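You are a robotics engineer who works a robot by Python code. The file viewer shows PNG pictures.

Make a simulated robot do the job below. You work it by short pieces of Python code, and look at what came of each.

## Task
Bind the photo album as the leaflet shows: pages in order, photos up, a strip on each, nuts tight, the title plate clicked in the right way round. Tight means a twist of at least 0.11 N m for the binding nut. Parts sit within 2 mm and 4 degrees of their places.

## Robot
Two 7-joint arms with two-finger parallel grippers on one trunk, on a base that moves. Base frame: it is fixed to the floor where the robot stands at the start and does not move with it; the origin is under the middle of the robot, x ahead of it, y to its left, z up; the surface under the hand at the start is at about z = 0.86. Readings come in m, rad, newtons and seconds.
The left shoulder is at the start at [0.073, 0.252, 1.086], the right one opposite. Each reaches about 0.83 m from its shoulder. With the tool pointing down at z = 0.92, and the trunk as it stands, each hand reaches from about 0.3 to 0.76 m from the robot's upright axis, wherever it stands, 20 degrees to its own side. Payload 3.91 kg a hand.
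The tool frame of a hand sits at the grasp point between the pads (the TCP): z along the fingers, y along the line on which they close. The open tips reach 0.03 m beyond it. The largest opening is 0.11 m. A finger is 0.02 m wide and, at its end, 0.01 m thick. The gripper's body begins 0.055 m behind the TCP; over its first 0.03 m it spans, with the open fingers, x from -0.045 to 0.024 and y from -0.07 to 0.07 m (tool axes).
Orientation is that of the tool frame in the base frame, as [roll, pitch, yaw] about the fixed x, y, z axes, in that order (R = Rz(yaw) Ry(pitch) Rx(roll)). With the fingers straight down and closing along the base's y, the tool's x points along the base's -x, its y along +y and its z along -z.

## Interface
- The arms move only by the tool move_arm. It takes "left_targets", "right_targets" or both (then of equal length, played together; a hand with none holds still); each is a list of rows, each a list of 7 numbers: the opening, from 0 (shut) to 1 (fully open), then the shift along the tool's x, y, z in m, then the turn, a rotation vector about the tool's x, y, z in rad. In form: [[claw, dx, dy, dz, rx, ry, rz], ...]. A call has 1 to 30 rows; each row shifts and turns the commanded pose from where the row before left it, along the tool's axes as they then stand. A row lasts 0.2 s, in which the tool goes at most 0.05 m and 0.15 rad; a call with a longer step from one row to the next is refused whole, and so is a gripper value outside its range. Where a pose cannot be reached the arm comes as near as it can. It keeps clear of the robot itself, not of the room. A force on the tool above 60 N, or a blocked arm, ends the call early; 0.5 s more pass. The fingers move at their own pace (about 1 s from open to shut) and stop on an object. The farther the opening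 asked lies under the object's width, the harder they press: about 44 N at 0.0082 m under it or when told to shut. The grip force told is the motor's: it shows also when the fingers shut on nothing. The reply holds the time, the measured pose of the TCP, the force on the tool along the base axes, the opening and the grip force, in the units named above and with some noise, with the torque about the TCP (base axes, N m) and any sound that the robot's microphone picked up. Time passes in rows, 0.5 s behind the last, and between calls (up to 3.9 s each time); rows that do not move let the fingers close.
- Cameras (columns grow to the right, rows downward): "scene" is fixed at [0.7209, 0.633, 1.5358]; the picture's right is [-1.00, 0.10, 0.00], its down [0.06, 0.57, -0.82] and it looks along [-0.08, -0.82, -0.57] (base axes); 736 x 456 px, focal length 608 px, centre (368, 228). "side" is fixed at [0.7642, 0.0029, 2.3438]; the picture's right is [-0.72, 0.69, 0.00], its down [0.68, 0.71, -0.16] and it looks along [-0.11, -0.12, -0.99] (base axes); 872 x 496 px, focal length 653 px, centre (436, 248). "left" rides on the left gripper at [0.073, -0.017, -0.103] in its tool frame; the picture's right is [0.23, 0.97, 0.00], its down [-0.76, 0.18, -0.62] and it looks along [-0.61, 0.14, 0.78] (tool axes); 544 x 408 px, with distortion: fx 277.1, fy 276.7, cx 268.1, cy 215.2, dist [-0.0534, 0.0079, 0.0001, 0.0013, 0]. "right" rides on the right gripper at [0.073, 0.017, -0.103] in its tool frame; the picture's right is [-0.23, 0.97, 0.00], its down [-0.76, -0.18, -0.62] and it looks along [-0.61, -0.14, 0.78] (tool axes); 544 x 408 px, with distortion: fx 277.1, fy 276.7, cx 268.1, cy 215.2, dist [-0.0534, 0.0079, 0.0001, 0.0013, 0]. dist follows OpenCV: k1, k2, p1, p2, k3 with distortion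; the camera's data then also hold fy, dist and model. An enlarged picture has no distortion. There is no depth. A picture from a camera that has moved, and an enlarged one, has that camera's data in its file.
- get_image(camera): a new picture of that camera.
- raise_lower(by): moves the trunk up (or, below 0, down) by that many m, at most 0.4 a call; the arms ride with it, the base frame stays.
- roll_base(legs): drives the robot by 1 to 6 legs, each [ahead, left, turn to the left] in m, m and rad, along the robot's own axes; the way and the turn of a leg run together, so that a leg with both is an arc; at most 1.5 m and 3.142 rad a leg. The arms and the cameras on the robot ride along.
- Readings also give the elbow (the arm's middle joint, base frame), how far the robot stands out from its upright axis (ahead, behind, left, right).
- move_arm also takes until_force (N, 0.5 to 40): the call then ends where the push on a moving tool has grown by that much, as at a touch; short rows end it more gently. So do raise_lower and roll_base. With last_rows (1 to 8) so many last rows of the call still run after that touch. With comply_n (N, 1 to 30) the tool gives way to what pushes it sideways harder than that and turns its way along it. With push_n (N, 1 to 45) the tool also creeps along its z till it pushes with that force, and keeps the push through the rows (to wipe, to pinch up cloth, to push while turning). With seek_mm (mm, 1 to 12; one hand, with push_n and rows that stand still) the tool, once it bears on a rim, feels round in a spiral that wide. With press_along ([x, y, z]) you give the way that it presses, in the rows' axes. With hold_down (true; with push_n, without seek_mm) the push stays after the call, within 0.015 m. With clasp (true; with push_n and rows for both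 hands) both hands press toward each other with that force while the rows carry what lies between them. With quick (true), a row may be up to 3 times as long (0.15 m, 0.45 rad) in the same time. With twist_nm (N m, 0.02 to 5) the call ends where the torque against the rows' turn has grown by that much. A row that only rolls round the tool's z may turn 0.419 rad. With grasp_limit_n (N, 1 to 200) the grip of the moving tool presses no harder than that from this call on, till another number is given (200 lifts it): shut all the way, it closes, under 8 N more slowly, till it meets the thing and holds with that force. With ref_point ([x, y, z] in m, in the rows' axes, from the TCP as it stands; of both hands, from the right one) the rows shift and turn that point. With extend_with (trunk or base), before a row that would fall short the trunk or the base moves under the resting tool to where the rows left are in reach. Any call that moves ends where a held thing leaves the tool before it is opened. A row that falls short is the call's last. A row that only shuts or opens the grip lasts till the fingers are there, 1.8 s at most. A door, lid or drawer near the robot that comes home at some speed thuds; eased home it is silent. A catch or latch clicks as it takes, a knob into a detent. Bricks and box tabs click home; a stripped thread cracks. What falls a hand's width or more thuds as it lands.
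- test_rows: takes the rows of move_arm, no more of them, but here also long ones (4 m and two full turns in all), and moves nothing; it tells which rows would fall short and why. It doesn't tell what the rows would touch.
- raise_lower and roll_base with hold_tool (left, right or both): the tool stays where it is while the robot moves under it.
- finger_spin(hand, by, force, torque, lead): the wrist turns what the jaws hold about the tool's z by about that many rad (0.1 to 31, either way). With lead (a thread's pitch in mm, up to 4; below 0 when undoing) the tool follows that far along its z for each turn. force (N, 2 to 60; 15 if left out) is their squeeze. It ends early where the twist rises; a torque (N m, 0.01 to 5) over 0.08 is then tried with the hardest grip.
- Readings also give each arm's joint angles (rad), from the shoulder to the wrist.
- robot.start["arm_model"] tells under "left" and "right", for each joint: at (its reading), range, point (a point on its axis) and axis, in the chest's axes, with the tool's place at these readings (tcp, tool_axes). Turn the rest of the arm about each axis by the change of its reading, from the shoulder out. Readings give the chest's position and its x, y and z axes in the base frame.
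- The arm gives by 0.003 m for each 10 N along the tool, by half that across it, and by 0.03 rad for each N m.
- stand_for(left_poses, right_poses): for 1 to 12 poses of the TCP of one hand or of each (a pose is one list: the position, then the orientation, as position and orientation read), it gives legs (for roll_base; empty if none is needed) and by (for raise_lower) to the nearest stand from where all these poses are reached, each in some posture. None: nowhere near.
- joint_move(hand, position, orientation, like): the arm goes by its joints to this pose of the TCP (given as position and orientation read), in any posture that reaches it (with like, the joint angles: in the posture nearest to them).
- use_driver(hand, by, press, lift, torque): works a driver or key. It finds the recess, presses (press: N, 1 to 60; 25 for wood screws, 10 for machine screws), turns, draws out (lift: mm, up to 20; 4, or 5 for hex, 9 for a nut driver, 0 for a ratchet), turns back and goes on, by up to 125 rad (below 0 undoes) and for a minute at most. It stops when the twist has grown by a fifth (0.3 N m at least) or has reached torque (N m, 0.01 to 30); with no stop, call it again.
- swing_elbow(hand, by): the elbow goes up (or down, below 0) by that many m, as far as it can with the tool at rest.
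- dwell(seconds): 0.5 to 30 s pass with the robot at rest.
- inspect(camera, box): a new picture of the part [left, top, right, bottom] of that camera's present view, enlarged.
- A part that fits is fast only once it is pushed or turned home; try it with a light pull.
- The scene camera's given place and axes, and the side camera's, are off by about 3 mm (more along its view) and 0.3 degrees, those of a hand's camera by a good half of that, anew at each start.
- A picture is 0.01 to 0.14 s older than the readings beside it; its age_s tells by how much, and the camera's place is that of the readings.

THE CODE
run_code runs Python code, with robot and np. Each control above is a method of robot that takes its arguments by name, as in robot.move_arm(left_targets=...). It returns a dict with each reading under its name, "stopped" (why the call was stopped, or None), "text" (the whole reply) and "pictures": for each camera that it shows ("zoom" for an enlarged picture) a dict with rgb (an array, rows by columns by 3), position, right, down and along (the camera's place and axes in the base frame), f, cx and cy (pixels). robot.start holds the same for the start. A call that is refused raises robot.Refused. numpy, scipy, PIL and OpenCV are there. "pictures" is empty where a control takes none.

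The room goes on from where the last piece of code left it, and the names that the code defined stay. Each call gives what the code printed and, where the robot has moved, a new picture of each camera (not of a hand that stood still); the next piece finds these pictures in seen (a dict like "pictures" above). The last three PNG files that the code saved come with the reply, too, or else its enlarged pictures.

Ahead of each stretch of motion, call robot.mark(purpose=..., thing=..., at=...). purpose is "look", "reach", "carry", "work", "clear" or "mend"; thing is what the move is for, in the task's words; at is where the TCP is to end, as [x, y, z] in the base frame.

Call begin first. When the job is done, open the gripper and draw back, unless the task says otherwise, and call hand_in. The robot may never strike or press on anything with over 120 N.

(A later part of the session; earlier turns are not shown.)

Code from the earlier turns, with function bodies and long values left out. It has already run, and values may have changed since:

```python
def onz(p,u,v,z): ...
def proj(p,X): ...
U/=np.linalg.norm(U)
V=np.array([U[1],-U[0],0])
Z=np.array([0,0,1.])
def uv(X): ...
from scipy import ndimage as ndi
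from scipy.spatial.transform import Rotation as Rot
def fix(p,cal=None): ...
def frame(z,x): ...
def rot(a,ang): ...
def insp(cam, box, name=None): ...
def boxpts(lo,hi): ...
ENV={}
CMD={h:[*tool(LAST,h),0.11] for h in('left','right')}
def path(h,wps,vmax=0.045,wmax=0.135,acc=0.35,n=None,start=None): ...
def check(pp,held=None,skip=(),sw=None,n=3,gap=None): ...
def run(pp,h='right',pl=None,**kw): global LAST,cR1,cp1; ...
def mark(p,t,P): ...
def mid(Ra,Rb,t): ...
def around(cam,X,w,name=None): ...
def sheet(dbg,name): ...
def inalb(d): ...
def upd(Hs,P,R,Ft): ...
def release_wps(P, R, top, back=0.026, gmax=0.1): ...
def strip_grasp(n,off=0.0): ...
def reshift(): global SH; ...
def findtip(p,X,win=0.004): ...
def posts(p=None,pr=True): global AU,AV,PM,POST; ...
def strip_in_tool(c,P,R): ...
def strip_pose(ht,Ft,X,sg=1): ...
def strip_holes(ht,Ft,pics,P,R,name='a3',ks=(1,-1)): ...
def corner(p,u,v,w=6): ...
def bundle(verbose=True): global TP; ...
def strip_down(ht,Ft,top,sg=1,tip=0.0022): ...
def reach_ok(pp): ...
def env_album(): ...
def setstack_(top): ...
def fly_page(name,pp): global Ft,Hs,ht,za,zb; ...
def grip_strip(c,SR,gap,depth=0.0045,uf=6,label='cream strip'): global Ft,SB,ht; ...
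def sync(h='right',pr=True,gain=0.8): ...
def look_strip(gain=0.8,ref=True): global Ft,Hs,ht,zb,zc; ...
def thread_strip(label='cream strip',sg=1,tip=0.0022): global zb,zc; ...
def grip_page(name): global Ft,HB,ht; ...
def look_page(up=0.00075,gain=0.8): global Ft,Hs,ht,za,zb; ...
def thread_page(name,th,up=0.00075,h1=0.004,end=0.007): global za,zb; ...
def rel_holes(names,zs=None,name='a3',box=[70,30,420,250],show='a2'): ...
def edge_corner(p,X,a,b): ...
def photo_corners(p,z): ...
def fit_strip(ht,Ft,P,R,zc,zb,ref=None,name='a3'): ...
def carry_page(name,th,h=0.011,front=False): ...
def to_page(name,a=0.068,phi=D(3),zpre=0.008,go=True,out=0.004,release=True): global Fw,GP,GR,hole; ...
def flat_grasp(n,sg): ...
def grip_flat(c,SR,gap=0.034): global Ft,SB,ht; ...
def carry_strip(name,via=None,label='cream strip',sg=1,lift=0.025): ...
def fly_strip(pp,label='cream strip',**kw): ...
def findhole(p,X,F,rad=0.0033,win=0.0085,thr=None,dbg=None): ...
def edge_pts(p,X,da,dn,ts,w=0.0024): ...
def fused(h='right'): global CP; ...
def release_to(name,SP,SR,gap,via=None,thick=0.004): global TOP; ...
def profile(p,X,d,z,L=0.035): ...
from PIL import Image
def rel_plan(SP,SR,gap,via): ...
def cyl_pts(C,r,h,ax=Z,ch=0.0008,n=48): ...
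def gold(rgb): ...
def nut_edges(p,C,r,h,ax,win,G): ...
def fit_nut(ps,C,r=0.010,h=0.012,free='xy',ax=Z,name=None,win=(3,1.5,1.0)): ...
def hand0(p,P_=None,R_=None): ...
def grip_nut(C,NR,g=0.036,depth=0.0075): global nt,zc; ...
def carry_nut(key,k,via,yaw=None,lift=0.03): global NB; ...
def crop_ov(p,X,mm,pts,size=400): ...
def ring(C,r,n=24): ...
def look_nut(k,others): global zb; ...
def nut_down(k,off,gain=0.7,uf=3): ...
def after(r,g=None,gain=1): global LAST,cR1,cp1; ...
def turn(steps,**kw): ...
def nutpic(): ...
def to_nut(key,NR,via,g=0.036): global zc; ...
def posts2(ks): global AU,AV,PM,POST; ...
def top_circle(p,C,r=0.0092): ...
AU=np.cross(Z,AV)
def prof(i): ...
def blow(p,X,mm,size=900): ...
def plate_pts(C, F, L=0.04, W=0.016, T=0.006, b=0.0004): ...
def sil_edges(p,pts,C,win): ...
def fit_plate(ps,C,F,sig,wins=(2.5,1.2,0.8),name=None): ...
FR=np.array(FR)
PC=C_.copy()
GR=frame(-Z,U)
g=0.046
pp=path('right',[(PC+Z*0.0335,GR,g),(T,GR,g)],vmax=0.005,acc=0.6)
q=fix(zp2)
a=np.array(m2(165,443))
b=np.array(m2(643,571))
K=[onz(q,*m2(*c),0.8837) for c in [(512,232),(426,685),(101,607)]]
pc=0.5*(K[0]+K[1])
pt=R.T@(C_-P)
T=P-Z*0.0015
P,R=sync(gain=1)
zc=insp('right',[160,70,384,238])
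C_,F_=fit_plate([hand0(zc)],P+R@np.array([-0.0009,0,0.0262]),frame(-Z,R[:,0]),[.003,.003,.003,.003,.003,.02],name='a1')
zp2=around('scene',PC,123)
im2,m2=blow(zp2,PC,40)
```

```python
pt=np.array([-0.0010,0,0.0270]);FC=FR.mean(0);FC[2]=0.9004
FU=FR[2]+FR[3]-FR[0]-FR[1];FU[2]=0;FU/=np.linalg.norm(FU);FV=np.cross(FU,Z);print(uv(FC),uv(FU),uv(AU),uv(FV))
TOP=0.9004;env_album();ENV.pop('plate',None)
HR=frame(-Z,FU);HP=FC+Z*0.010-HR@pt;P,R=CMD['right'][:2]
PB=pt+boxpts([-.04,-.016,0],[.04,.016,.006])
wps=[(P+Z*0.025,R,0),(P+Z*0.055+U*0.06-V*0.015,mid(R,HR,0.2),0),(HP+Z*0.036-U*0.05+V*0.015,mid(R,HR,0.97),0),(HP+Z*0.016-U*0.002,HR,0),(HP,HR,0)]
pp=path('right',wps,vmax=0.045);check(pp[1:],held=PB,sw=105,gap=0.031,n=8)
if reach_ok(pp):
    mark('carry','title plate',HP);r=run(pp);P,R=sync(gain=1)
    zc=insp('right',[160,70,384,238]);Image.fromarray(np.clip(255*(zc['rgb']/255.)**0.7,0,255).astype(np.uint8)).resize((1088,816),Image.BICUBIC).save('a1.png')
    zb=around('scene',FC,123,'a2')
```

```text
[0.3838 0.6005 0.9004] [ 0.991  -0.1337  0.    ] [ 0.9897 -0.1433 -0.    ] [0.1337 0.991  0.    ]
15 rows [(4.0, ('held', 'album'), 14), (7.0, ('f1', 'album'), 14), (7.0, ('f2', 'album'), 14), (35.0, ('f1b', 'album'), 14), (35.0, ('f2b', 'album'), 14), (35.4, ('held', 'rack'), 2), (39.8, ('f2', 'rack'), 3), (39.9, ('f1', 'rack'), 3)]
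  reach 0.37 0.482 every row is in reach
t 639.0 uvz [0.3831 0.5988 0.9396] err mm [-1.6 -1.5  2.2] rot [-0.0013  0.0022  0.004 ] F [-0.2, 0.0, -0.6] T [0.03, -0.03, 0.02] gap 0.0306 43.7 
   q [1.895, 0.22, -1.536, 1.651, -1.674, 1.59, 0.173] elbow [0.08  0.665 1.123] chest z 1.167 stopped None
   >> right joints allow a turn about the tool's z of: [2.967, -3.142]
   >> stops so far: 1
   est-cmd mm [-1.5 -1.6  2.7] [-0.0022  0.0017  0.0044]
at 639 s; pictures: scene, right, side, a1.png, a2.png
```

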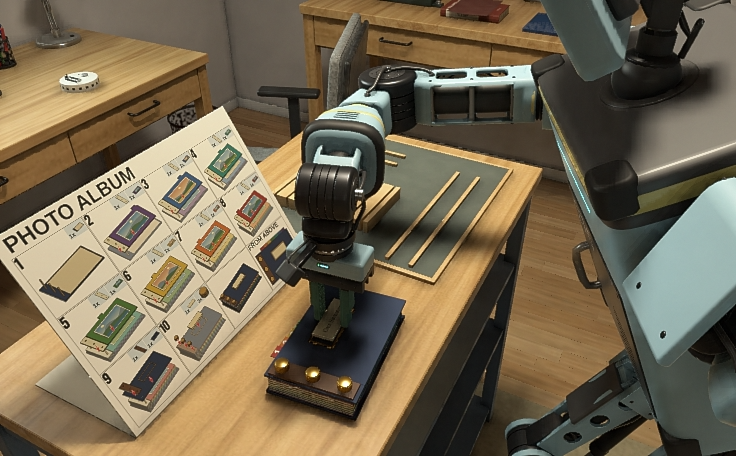

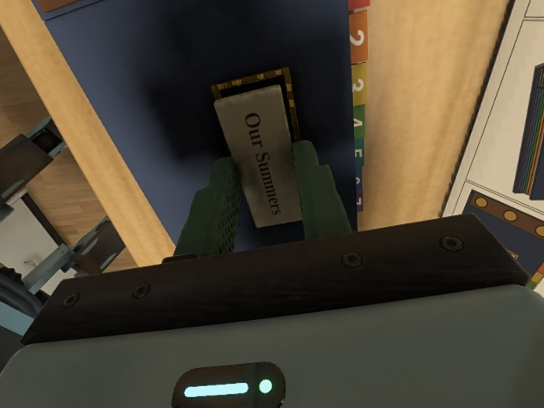

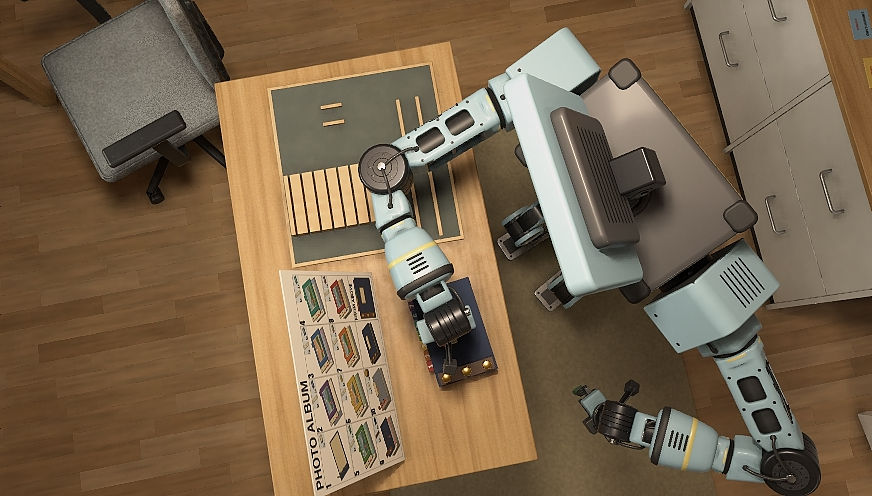

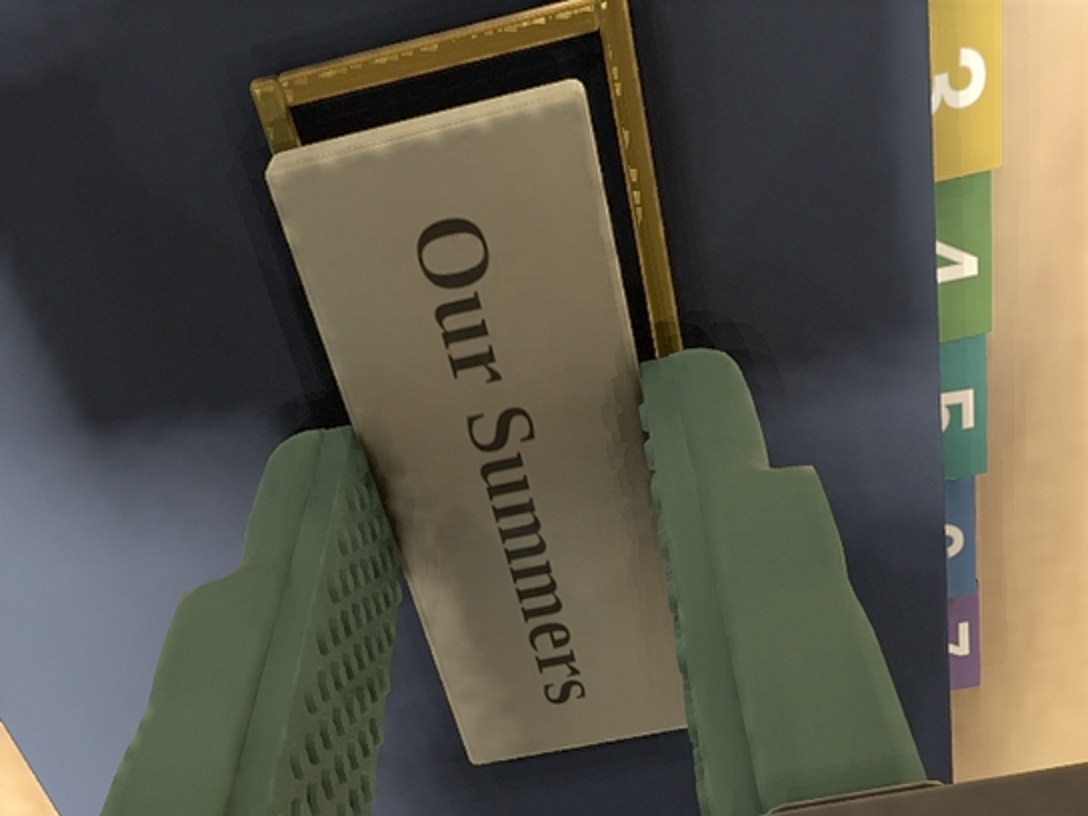

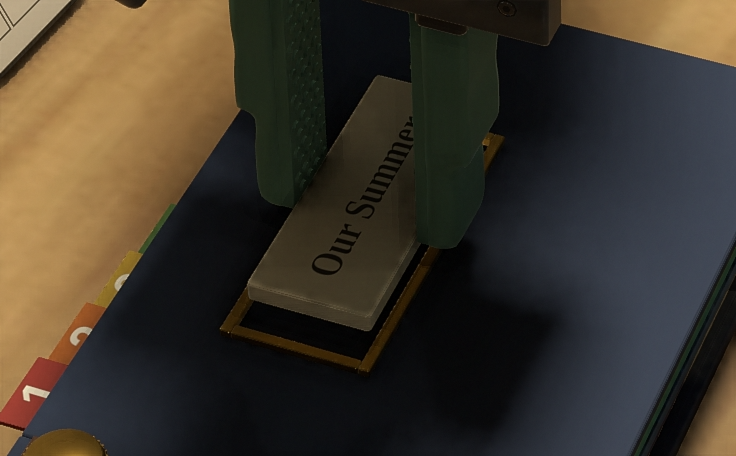

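```python
def line_pts(p,A,B,n,win,sign,N=16,ch=None):
    # edge between A and B; search along the 3D direction n; sign>0: brighter toward +n
    f=ndi.gaussian_filter(p['rgb'][...,0].astype(float),0.6);out=[];tt=np.linspace(-win,win,61)
    for t in np.linspace(0,1,N):
        X=A+(B-A)*t;w=proj(p,X+np.outer(tt,n))
        if w.min()<1 or w[:,0].max()>f.shape[1]-2 or w[:,1].max()>f.shape[0]-2:continue
        pr=ndi.map_coordinates(f,[w[:,1]-.5,w[:,0]-.5],order=1);gd=sign*np.gradient(np.log(pr+12));i=gd[2:-2].argmax()+2
        out.append((t,tt[i]+(tt[1]-tt[0])*np.clip(0.5*(gd[i-1]-gd[i+1])/(gd[i-1]-2*gd[i]+gd[i+1]),-1,1)))
    return np.array(out)
def plate_vs_frame():
    global zc,zb,pt
    P,R=CMD['right'][:2];zc=insp('right',[160,58,400,238]);h=hand0(zc)
    C_,F_=fit_plate([h],P+R@pt,R,[.001,.0005,.0005,.003,.004,.01],wins=(1.0,0.7),name='a1');pt=R.T@(C_-P)
    e1=line_pts(h,FC+FU*0.0404-FV*0.012,FC+FU*0.0404+FV*0.013,FU,0.0015,1);e2=line_pts(h,FC+FU*0.014+FV*0.0164,FC+FU*0.038+FV*0.0164,FV,0.0013,1)
    f1=np.polyfit(e1[:,0]*0.025-0.012,e1[:,1],1);f2=np.polyfit(e2[:,0]*0.024+0.014,e2[:,1],1)
    print('  frame seen in hand cam: du',round(np.median(e1[:,1])*1000,2),'dv',round(np.median(e2[:,1])*1000,2),'slopes',round(-f1[0],4),round(f2[0],4),'rms',np.round([np.std(e1[:,1])*1000,np.std(e2[:,1])*1000],2))
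    d=C_-FC;print('  plate vs model frame mm',np.round([d@FU*1000,d@FV*1000,(d[2]-0.006)*1000],2),'yaw',round(F_[:,0]@FV,4),'pitch',round(F_[2,0],4),'roll',round(F_[2,1],4),'pt',np.round(pt*1000,2))
    print('  => offset',np.round([(d@FU-np.median(e1[:,1]))*1000,(d@FV+0.026*(F_[:,0]@FV)-np.median(e2[:,1]))*1000],2))
    zb=around('scene',FC,123);q=fix(zb)
    fr=np.array([FC+FU*a*0.0434+FV*b*0.0194 for a in(1,-1) for b in(1,-1)]+[FC+FU*a*0.0404+FV*b*0.0164 for a in(1,-1) for b in(1,-1)])
    pl=np.array([C_+F_@np.array([a*0.040,b*0.016,z]) for a in(1,-1) for b in(1,-1) for z in(0,0.006)])
    Image.fromarray(np.hstack([crop_ov(q,FC+FU*0.035+Z*0.004,26,np.vstack([fr,pl]),800),crop_ov(q,FC-FU*0.035+Z*0.004,26,np.vstack([fr,pl]),800)])).save('a2.png')
    return C_,F_
C_,F_=plate_vs_frame()
```

```text
plate fit [ 0.32  0.02 -0.73  2.46  8.5   0.5 ] n [103] med 0.034
  frame seen in hand cam: du 0.44 dv -0.15 slopes 0.0015 0.0038 rms [0.06 0.07]
  plate vs model frame mm [-0.96 -1.67  7.45] yaw -0.0039 pitch 0.0099 roll -0.0001 pt [-0.68  0.02 26.27]
  => offset [-1.39 -1.62]
at 639 s; pictures: a1.png, a2.png
```

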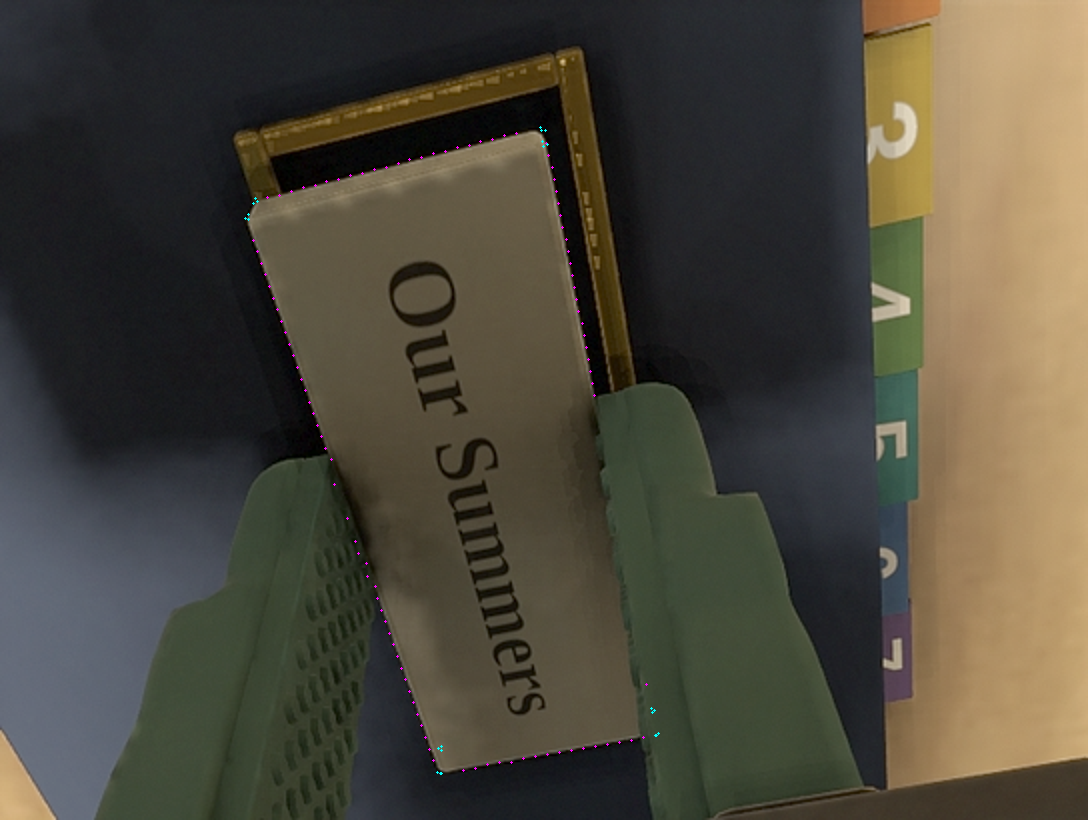

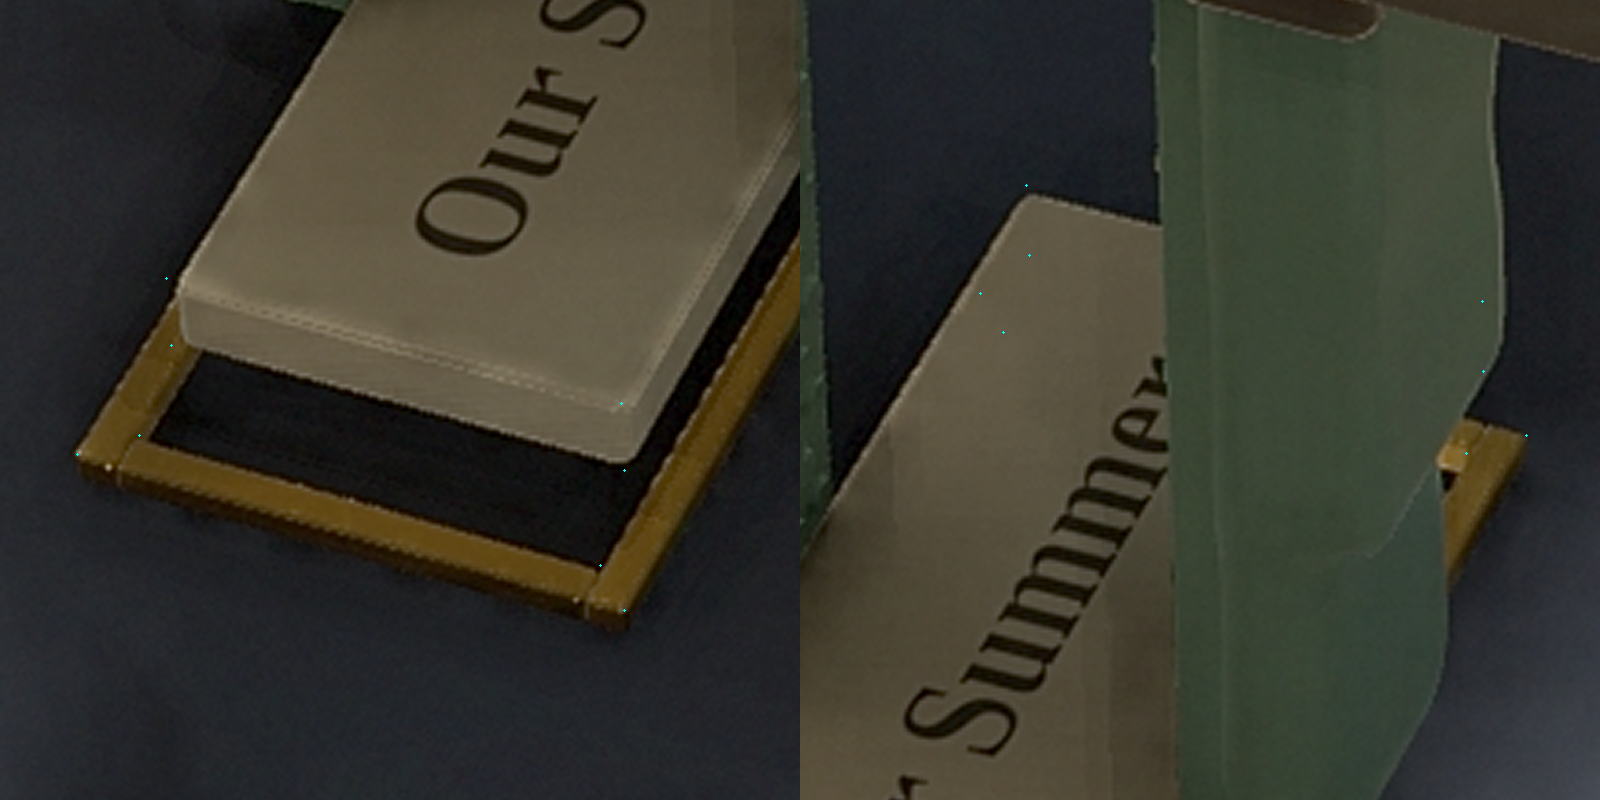

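```python
def plate_step(du,dv,dz,dyaw=0,**kw):
    P,R=CMD['right'][:2];R2=rot(np.cross(FU,FV),dyaw)@R;d=(FU*du+FV*dv)*0.001
    pp=path('right',[(P+d+Z*dz*0.0005,R2,0),(P+d+Z*dz*0.001,R2,0)],vmax=0.003,acc=0.6)
    mark('carry','title plate',pp[-1][0]);r=run(pp,**kw);sync(gain=1);return r
r=plate_step(0.85,1.2,-4.8,0.004,until_force=4)
C_,F_=plate_vs_frame()
```

```text
t 640.1 uvz [0.384  0.599  0.9329] err mm [-0.2 -0.8 -2.4] rot [ 0.0019  0.0003 -0.0064] F [0.6, -0.7, -0.2] T [0.01, -0.01, 0.0] gap 0.0306 43.6 
   q [1.887, 0.216, -1.541, 1.637, -1.681, 1.583, 0.173] elbow [0.081 0.664 1.122] chest z 1.167 stopped None
   >> right joints allow a turn about the tool's z of: [2.967, -3.142]
   >> stops so far: 1
   est-cmd mm [ 0.5 -0.2 -1.6] [ 0.0013 -0.0004 -0.0048]
  plate fit [-0.18 -0.01  0.42 -0.78  3.45 -3.22] n [94] med 0.05
  frame seen in hand cam: du 0.4 dv -0.68 slopes 0.0025 0.0043 rms [0.05 0.06]
  plate vs model frame mm [ 0.24 -0.62  0.66] yaw 0.0012 pitch 0.0046 roll 0.0018 pt [-0.86  0.01 26.69]
  => offset [-0.16  0.1 ]
at 640 s; pictures: scene, right, side, a1.png, a2.png
```

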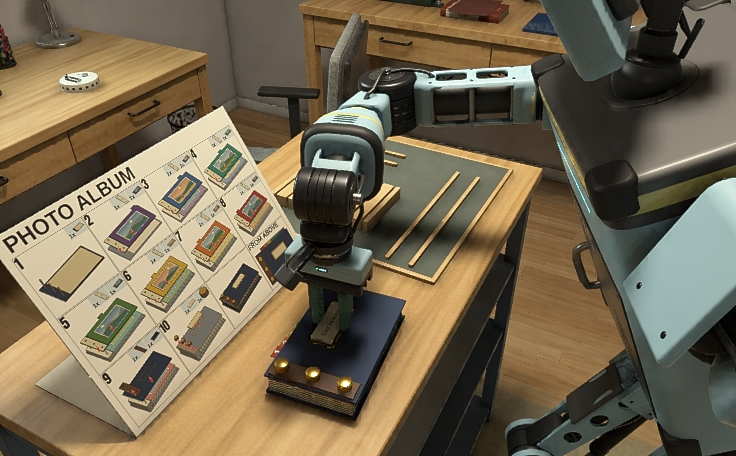

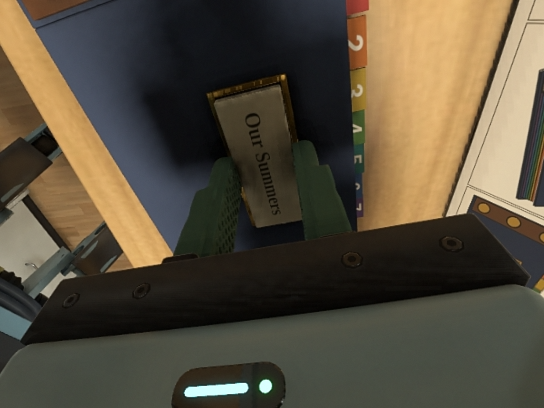

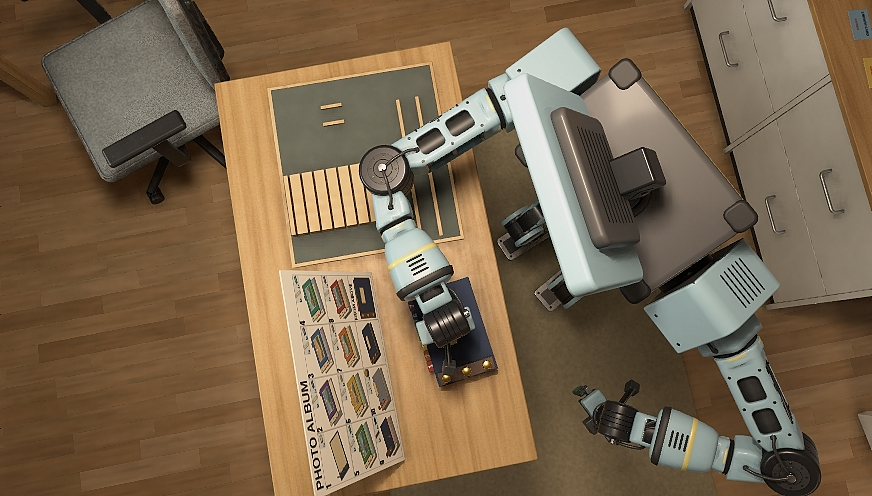

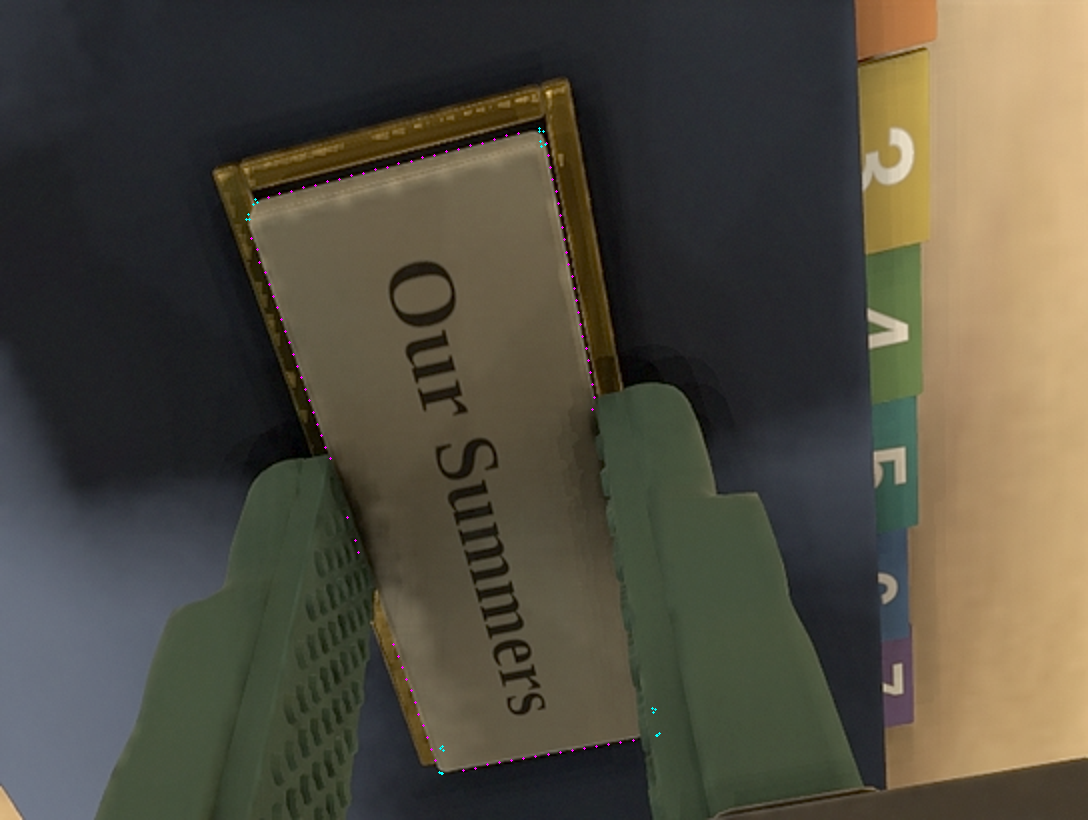

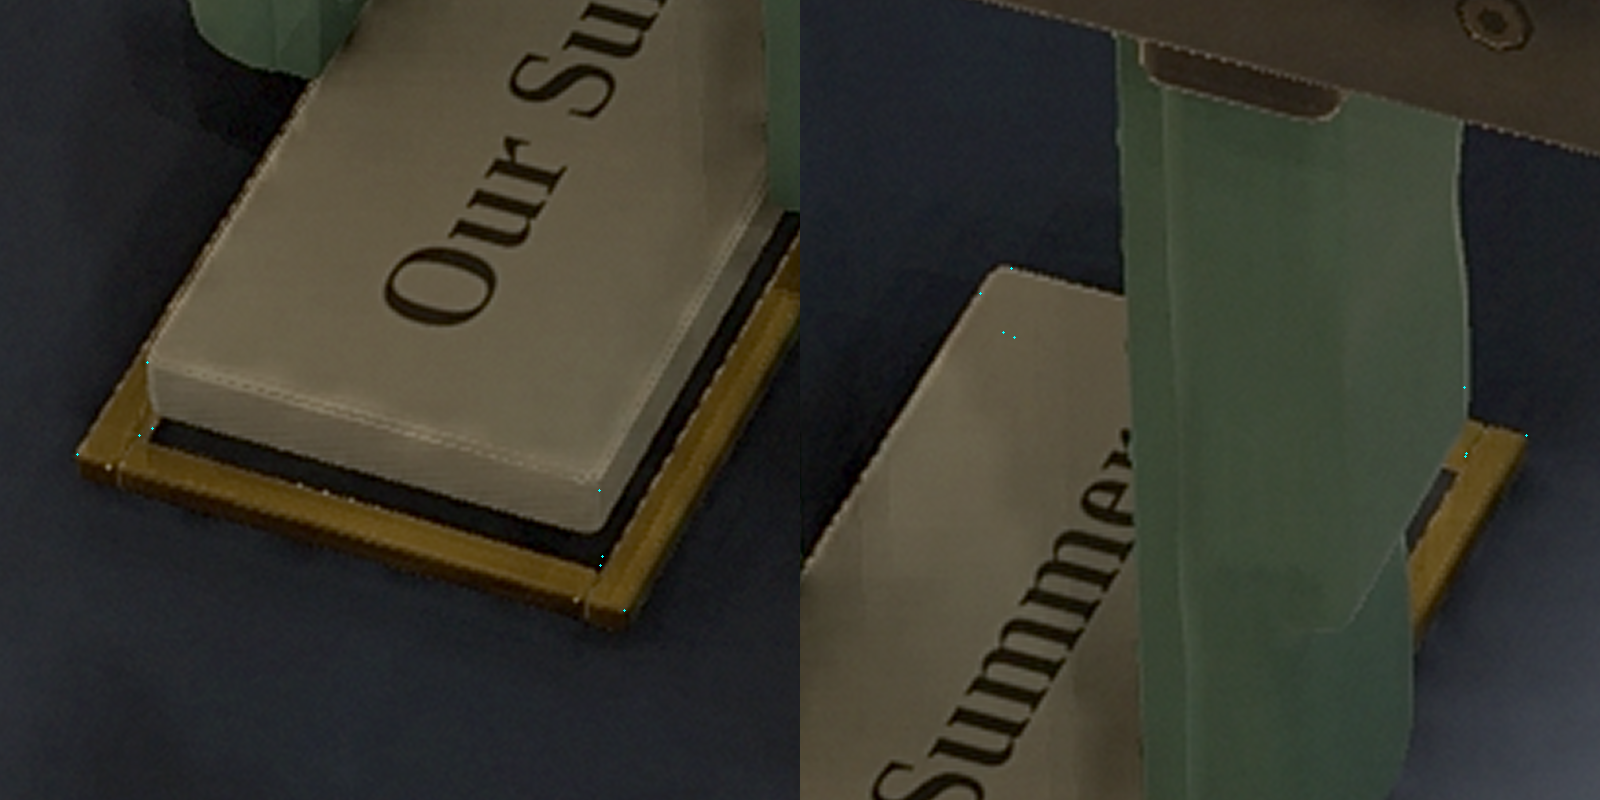

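```python
P,R=CMD['right'][:2];z0=P[2];mark('work','title plate',P-Z*0.0045)
r=robot.move_arm(right_targets=[[0,0,0,0.0015,0,0,0]]*5,until_force=6);P,R=after(r)
print('sank',z0-P[2]);C_,F_=plate_vs_frame()
```

```text
t 641.9 uvz [0.3849 0.6    0.9305] err mm [ 0.2  0.3 -3.3] rot [ 0.0004 -0.0002 -0.0016] F [0.7, -0.1, 1.6] T [-0.05, 0.06, 0.02] gap 0.0306 43.8 
   q [1.881, 0.215, -1.545, 1.635, -1.686, 1.58, 0.173] elbow [0.083 0.664 1.118] chest z 1.167 stopped stopped in row 5 (right hand): the force on the tool changed by as much as was asked; the commanded pose now lies on the row's line, as far along as the tool got
   >> right joints allow a turn about the tool's z of: [2.967, -3.142]
   >> heard: snap
   >> stops so far: 1
   >> stopped in row 5 (right hand): the force on the tool changed by as much as was asked; the commanded pose now lies on the row's line, as far along as the tool got
sank 0.002578143397800825
  plate fit [  0.03   0.12  -0.4   -1.09 -12.68  -6.97] n [96] med 0.049
  frame seen in hand cam: du 0.71 dv 0.3 slopes -0.0016 0.0011 rms [0.03 0.06]
  plate vs model frame mm [ 0.52  0.43 -1.51] yaw -0.002 pitch -0.0133 roll 0.0033 pt [-0.83  0.13 26.29]
  => offset [-0.19  0.08]
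at 642 s; pictures: scene, right, side, a1.png, a2.png
```

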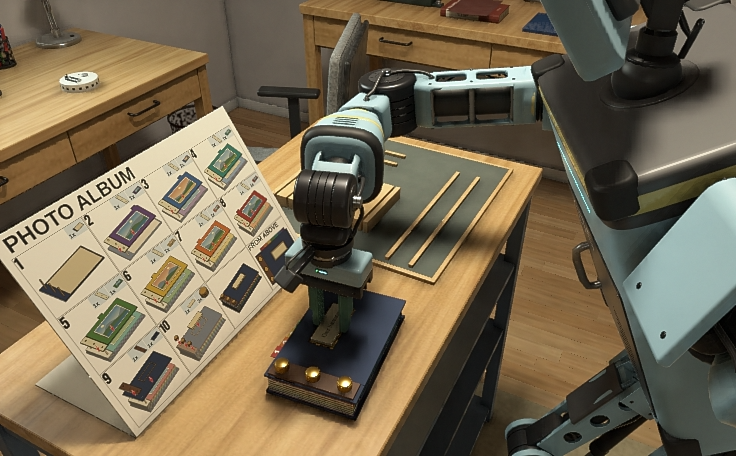

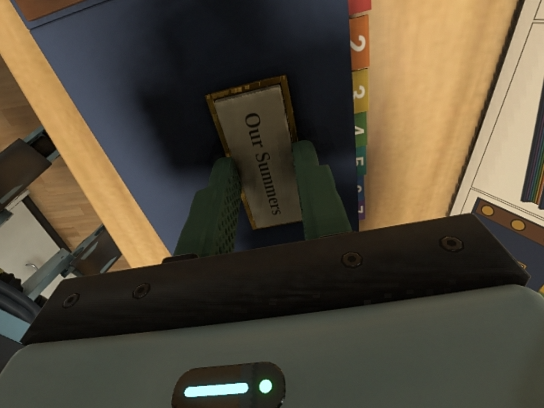

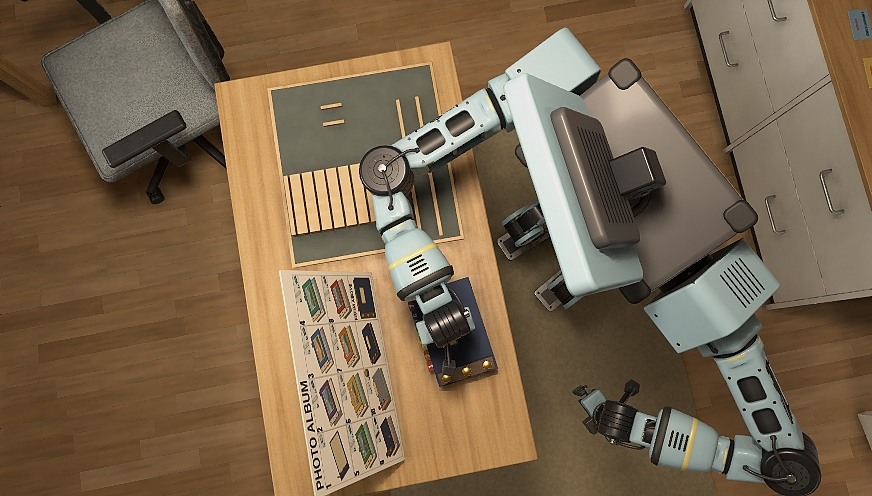

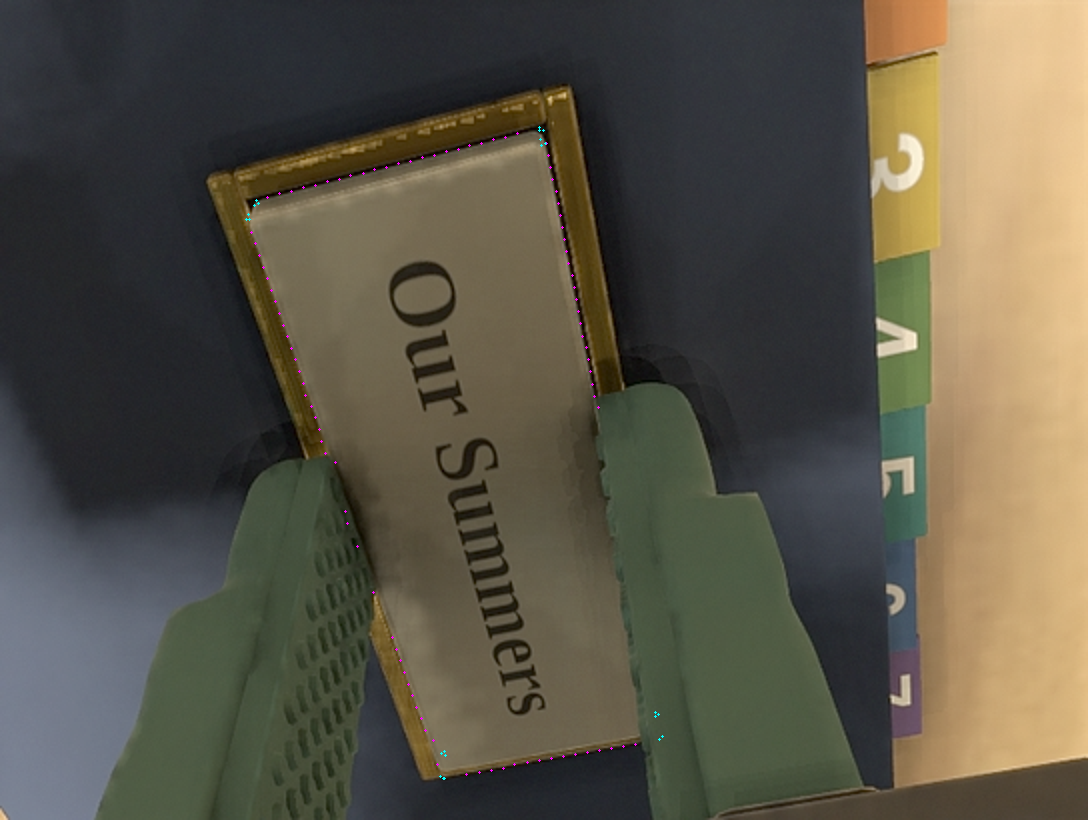

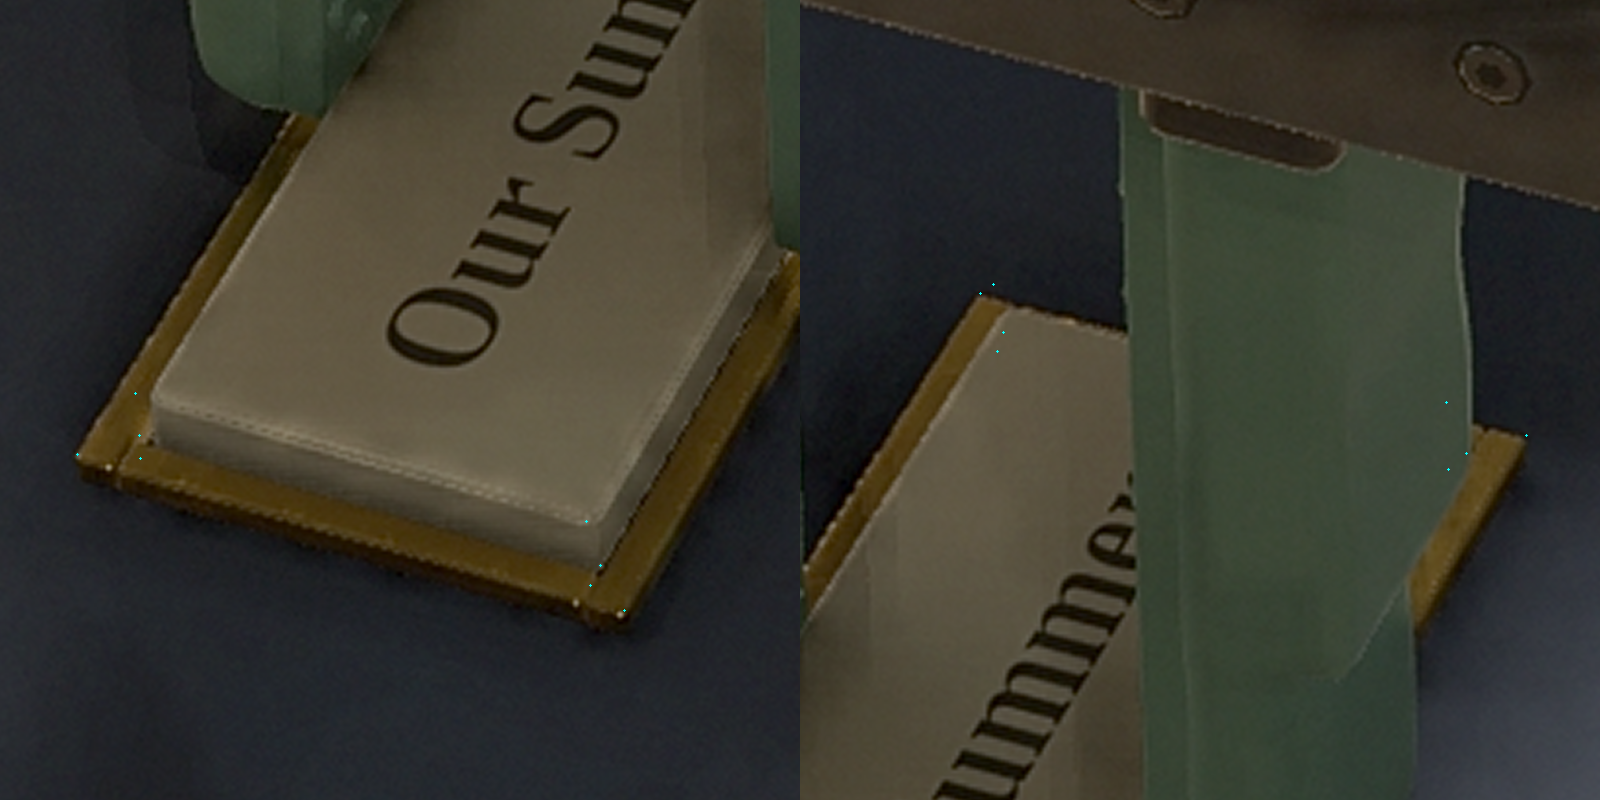

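```python
P,R=CMD['right'][:2];z0=P[2];mark('work','title plate',P)
r=robot.move_arm(right_targets=[[0,0,0,0,0,0,0]]*5,push_n=14);P,R=after(r);print('sank',z0-P[2])
def fpic():
    q=fix(around('scene',FC,123));return crop_ov(q,FC+FU*0.035+Z*0.002,24,np.array([FC+FU*0.0434+FV*b*0.0194 for b in(1,-1)]),700)
j0=fpic();Image.fromarray(j0).save('a1.png')
```

```text
t 643.1 uvz [0.3845 0.5994 0.9299] err mm [-0.7 -1.1 -1.3] rot [ 0.0018  0.0014 -0.0011] F [-0.9, -1.4, 13.4] T [-0.07, 0.11, 0.01] gap 0.0306 44.2 
   q [1.88, 0.213, -1.545, 1.632, -1.689, 1.578, 0.169] elbow [0.084 0.663 1.121] chest z 1.1673 stopped None
   >> right joints allow a turn about the tool's z of: [2.967, -3.142]
   >> stops so far: 1
sank 0.0003716830292318507
at 643 s; pictures: scene, side, a1.png
```

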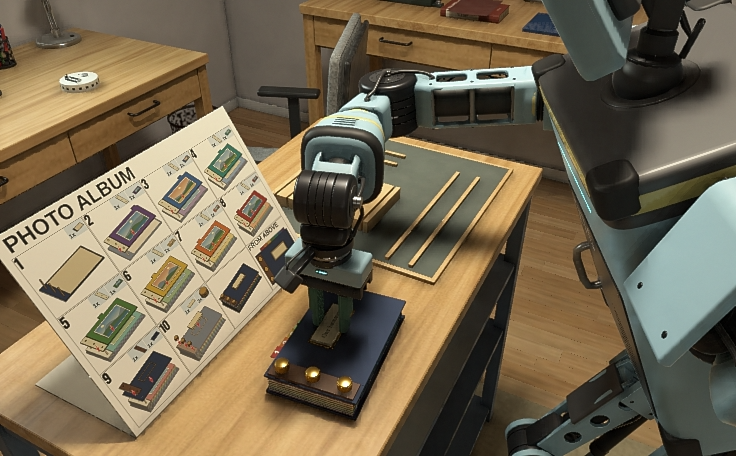

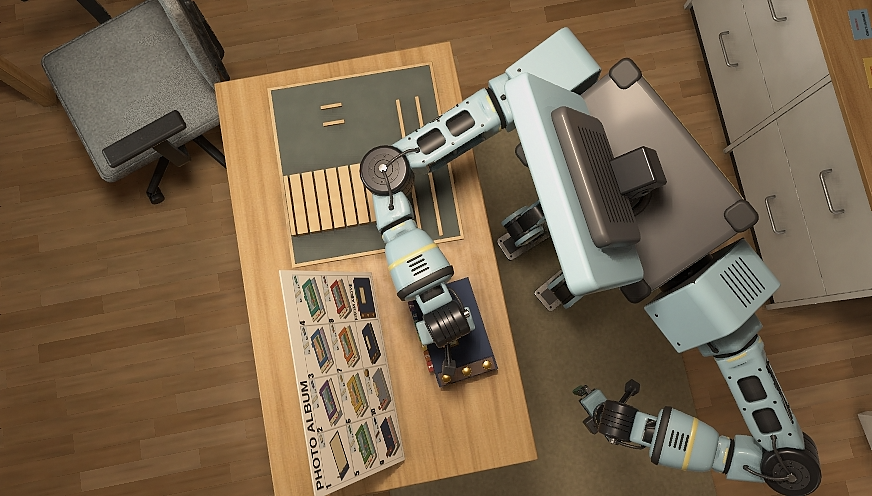

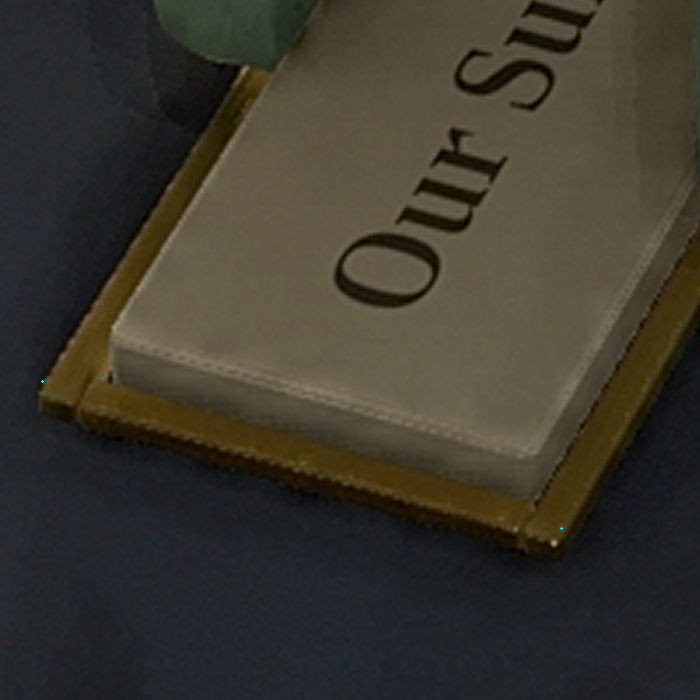

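```python
z0=P[2];mark('work','title plate',P+Z*0.002)
r=robot.move_arm(right_targets=[[0,0,0,-0.002,0,0,0]]*2+[[0,0,0,-0.0015,0,0,0]]*2+[[0,0,0,0,0,0,0]]*2);P,R=after(r);print('rose',P[2]-z0,r.get('right_mean force'))
j1=fpic();Image.fromarray(np.hstack([j0,j1])).save('a1.png')
```

```text
t 644.4 uvz [0.3844 0.5995 0.9295] err mm [-0.8 -0.7 -1.3] rot [ 0.001  -0.0003 -0.0008] F [-0.1, -0.4, 0.4] T [-0.03, 0.08, 0.05] gap 0.0306 44.0 
   q [1.881, 0.213, -1.545, 1.634, -1.688, 1.58, 0.171] elbow [0.083 0.664 1.123] chest z 1.168 stopped None
   >> right joints allow a turn about the tool's z of: [2.967, -3.142]
   >> stops so far: 1
rose -0.0006327091619782177 [0.25, 0.33, 0.31]
at 644 s; pictures: scene, side, a1.png
```

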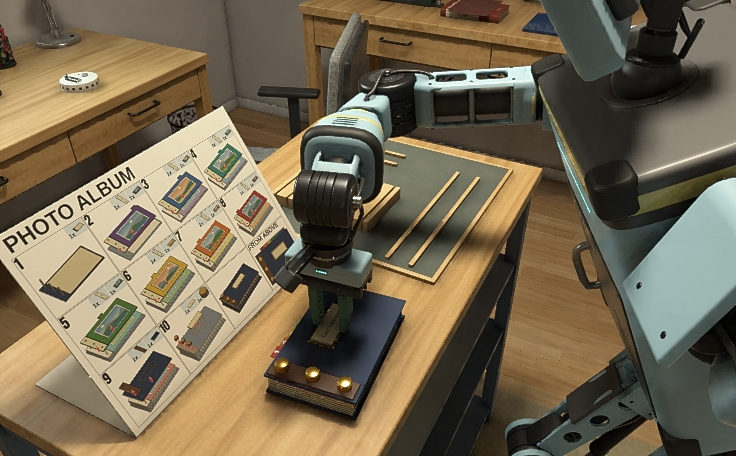

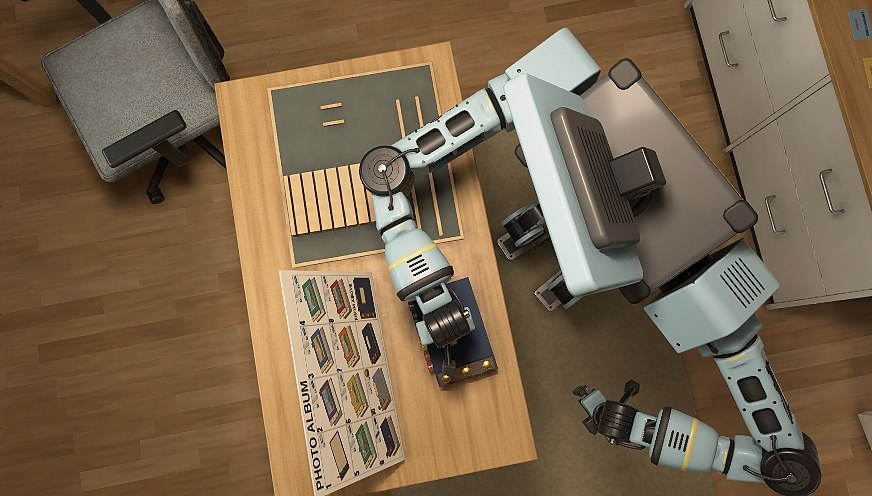

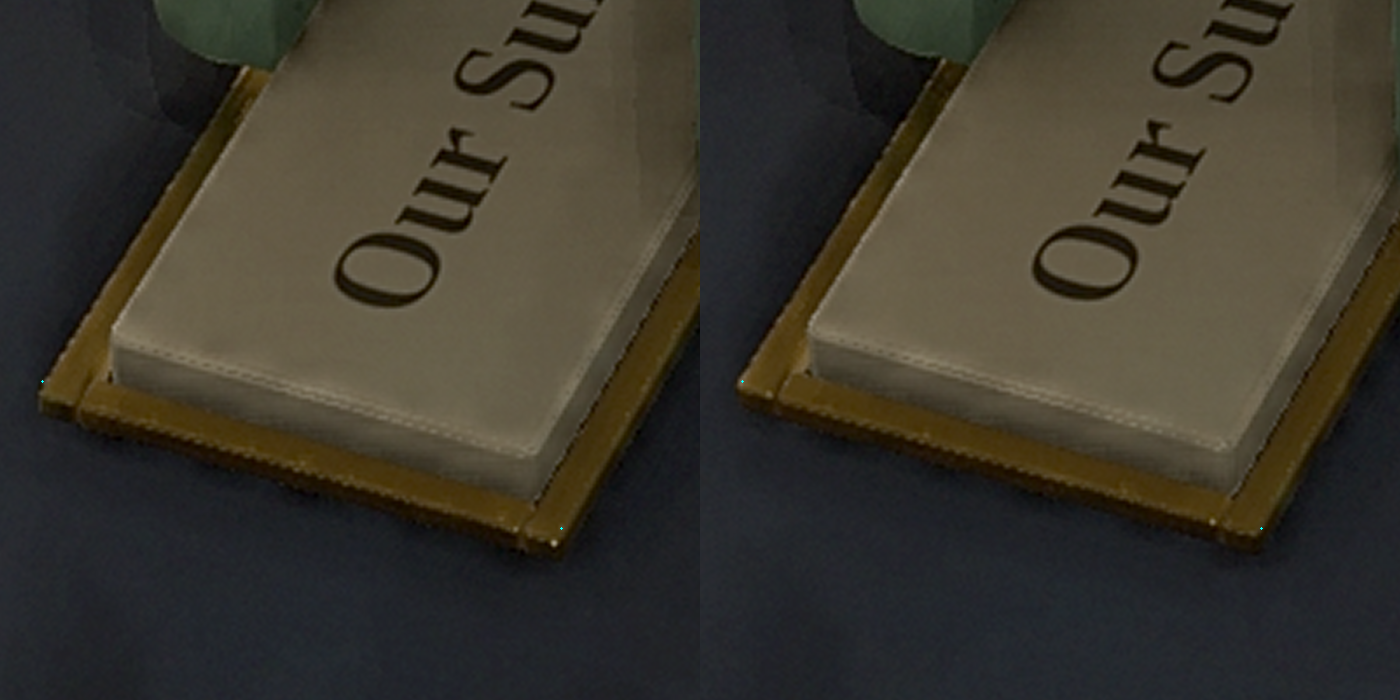

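```python
z0=P[2];mark('work','title plate',P+Z*0.002)
r=robot.move_arm(right_targets=[[0,0,0,-0.0012,0,0,0]]*3+[[0,0,0,0,0,0,0]]*2);P,R=after(r);print('rose',P[2]-z0,r.get('right_mean force'))
j2=fpic();Image.fromarray(np.hstack([j1,j2])).save('a1.png')
```

```text
t 645.5 uvz [0.386  0.6005 0.9324] err mm [0.5 0.1 2.2] rot [-0.002  -0.0071  0.    ] F [0.1, -1.0, -3.1] T [-0.27, 0.17, -0.01] gap 0.0306 43.9 
   q [1.887, 0.209, -1.543, 1.63, -1.681, 1.59, 0.175] elbow [0.084 0.662 1.123] chest z 1.168 stopped None
   >> right joints allow a turn about the tool's z of: [2.967, -3.142]
   >> stops so far: 1
rose 0.0027302384396695745 [0.13, -0.86, -3.86]
at 646 s; pictures: scene, side, a1.png
```

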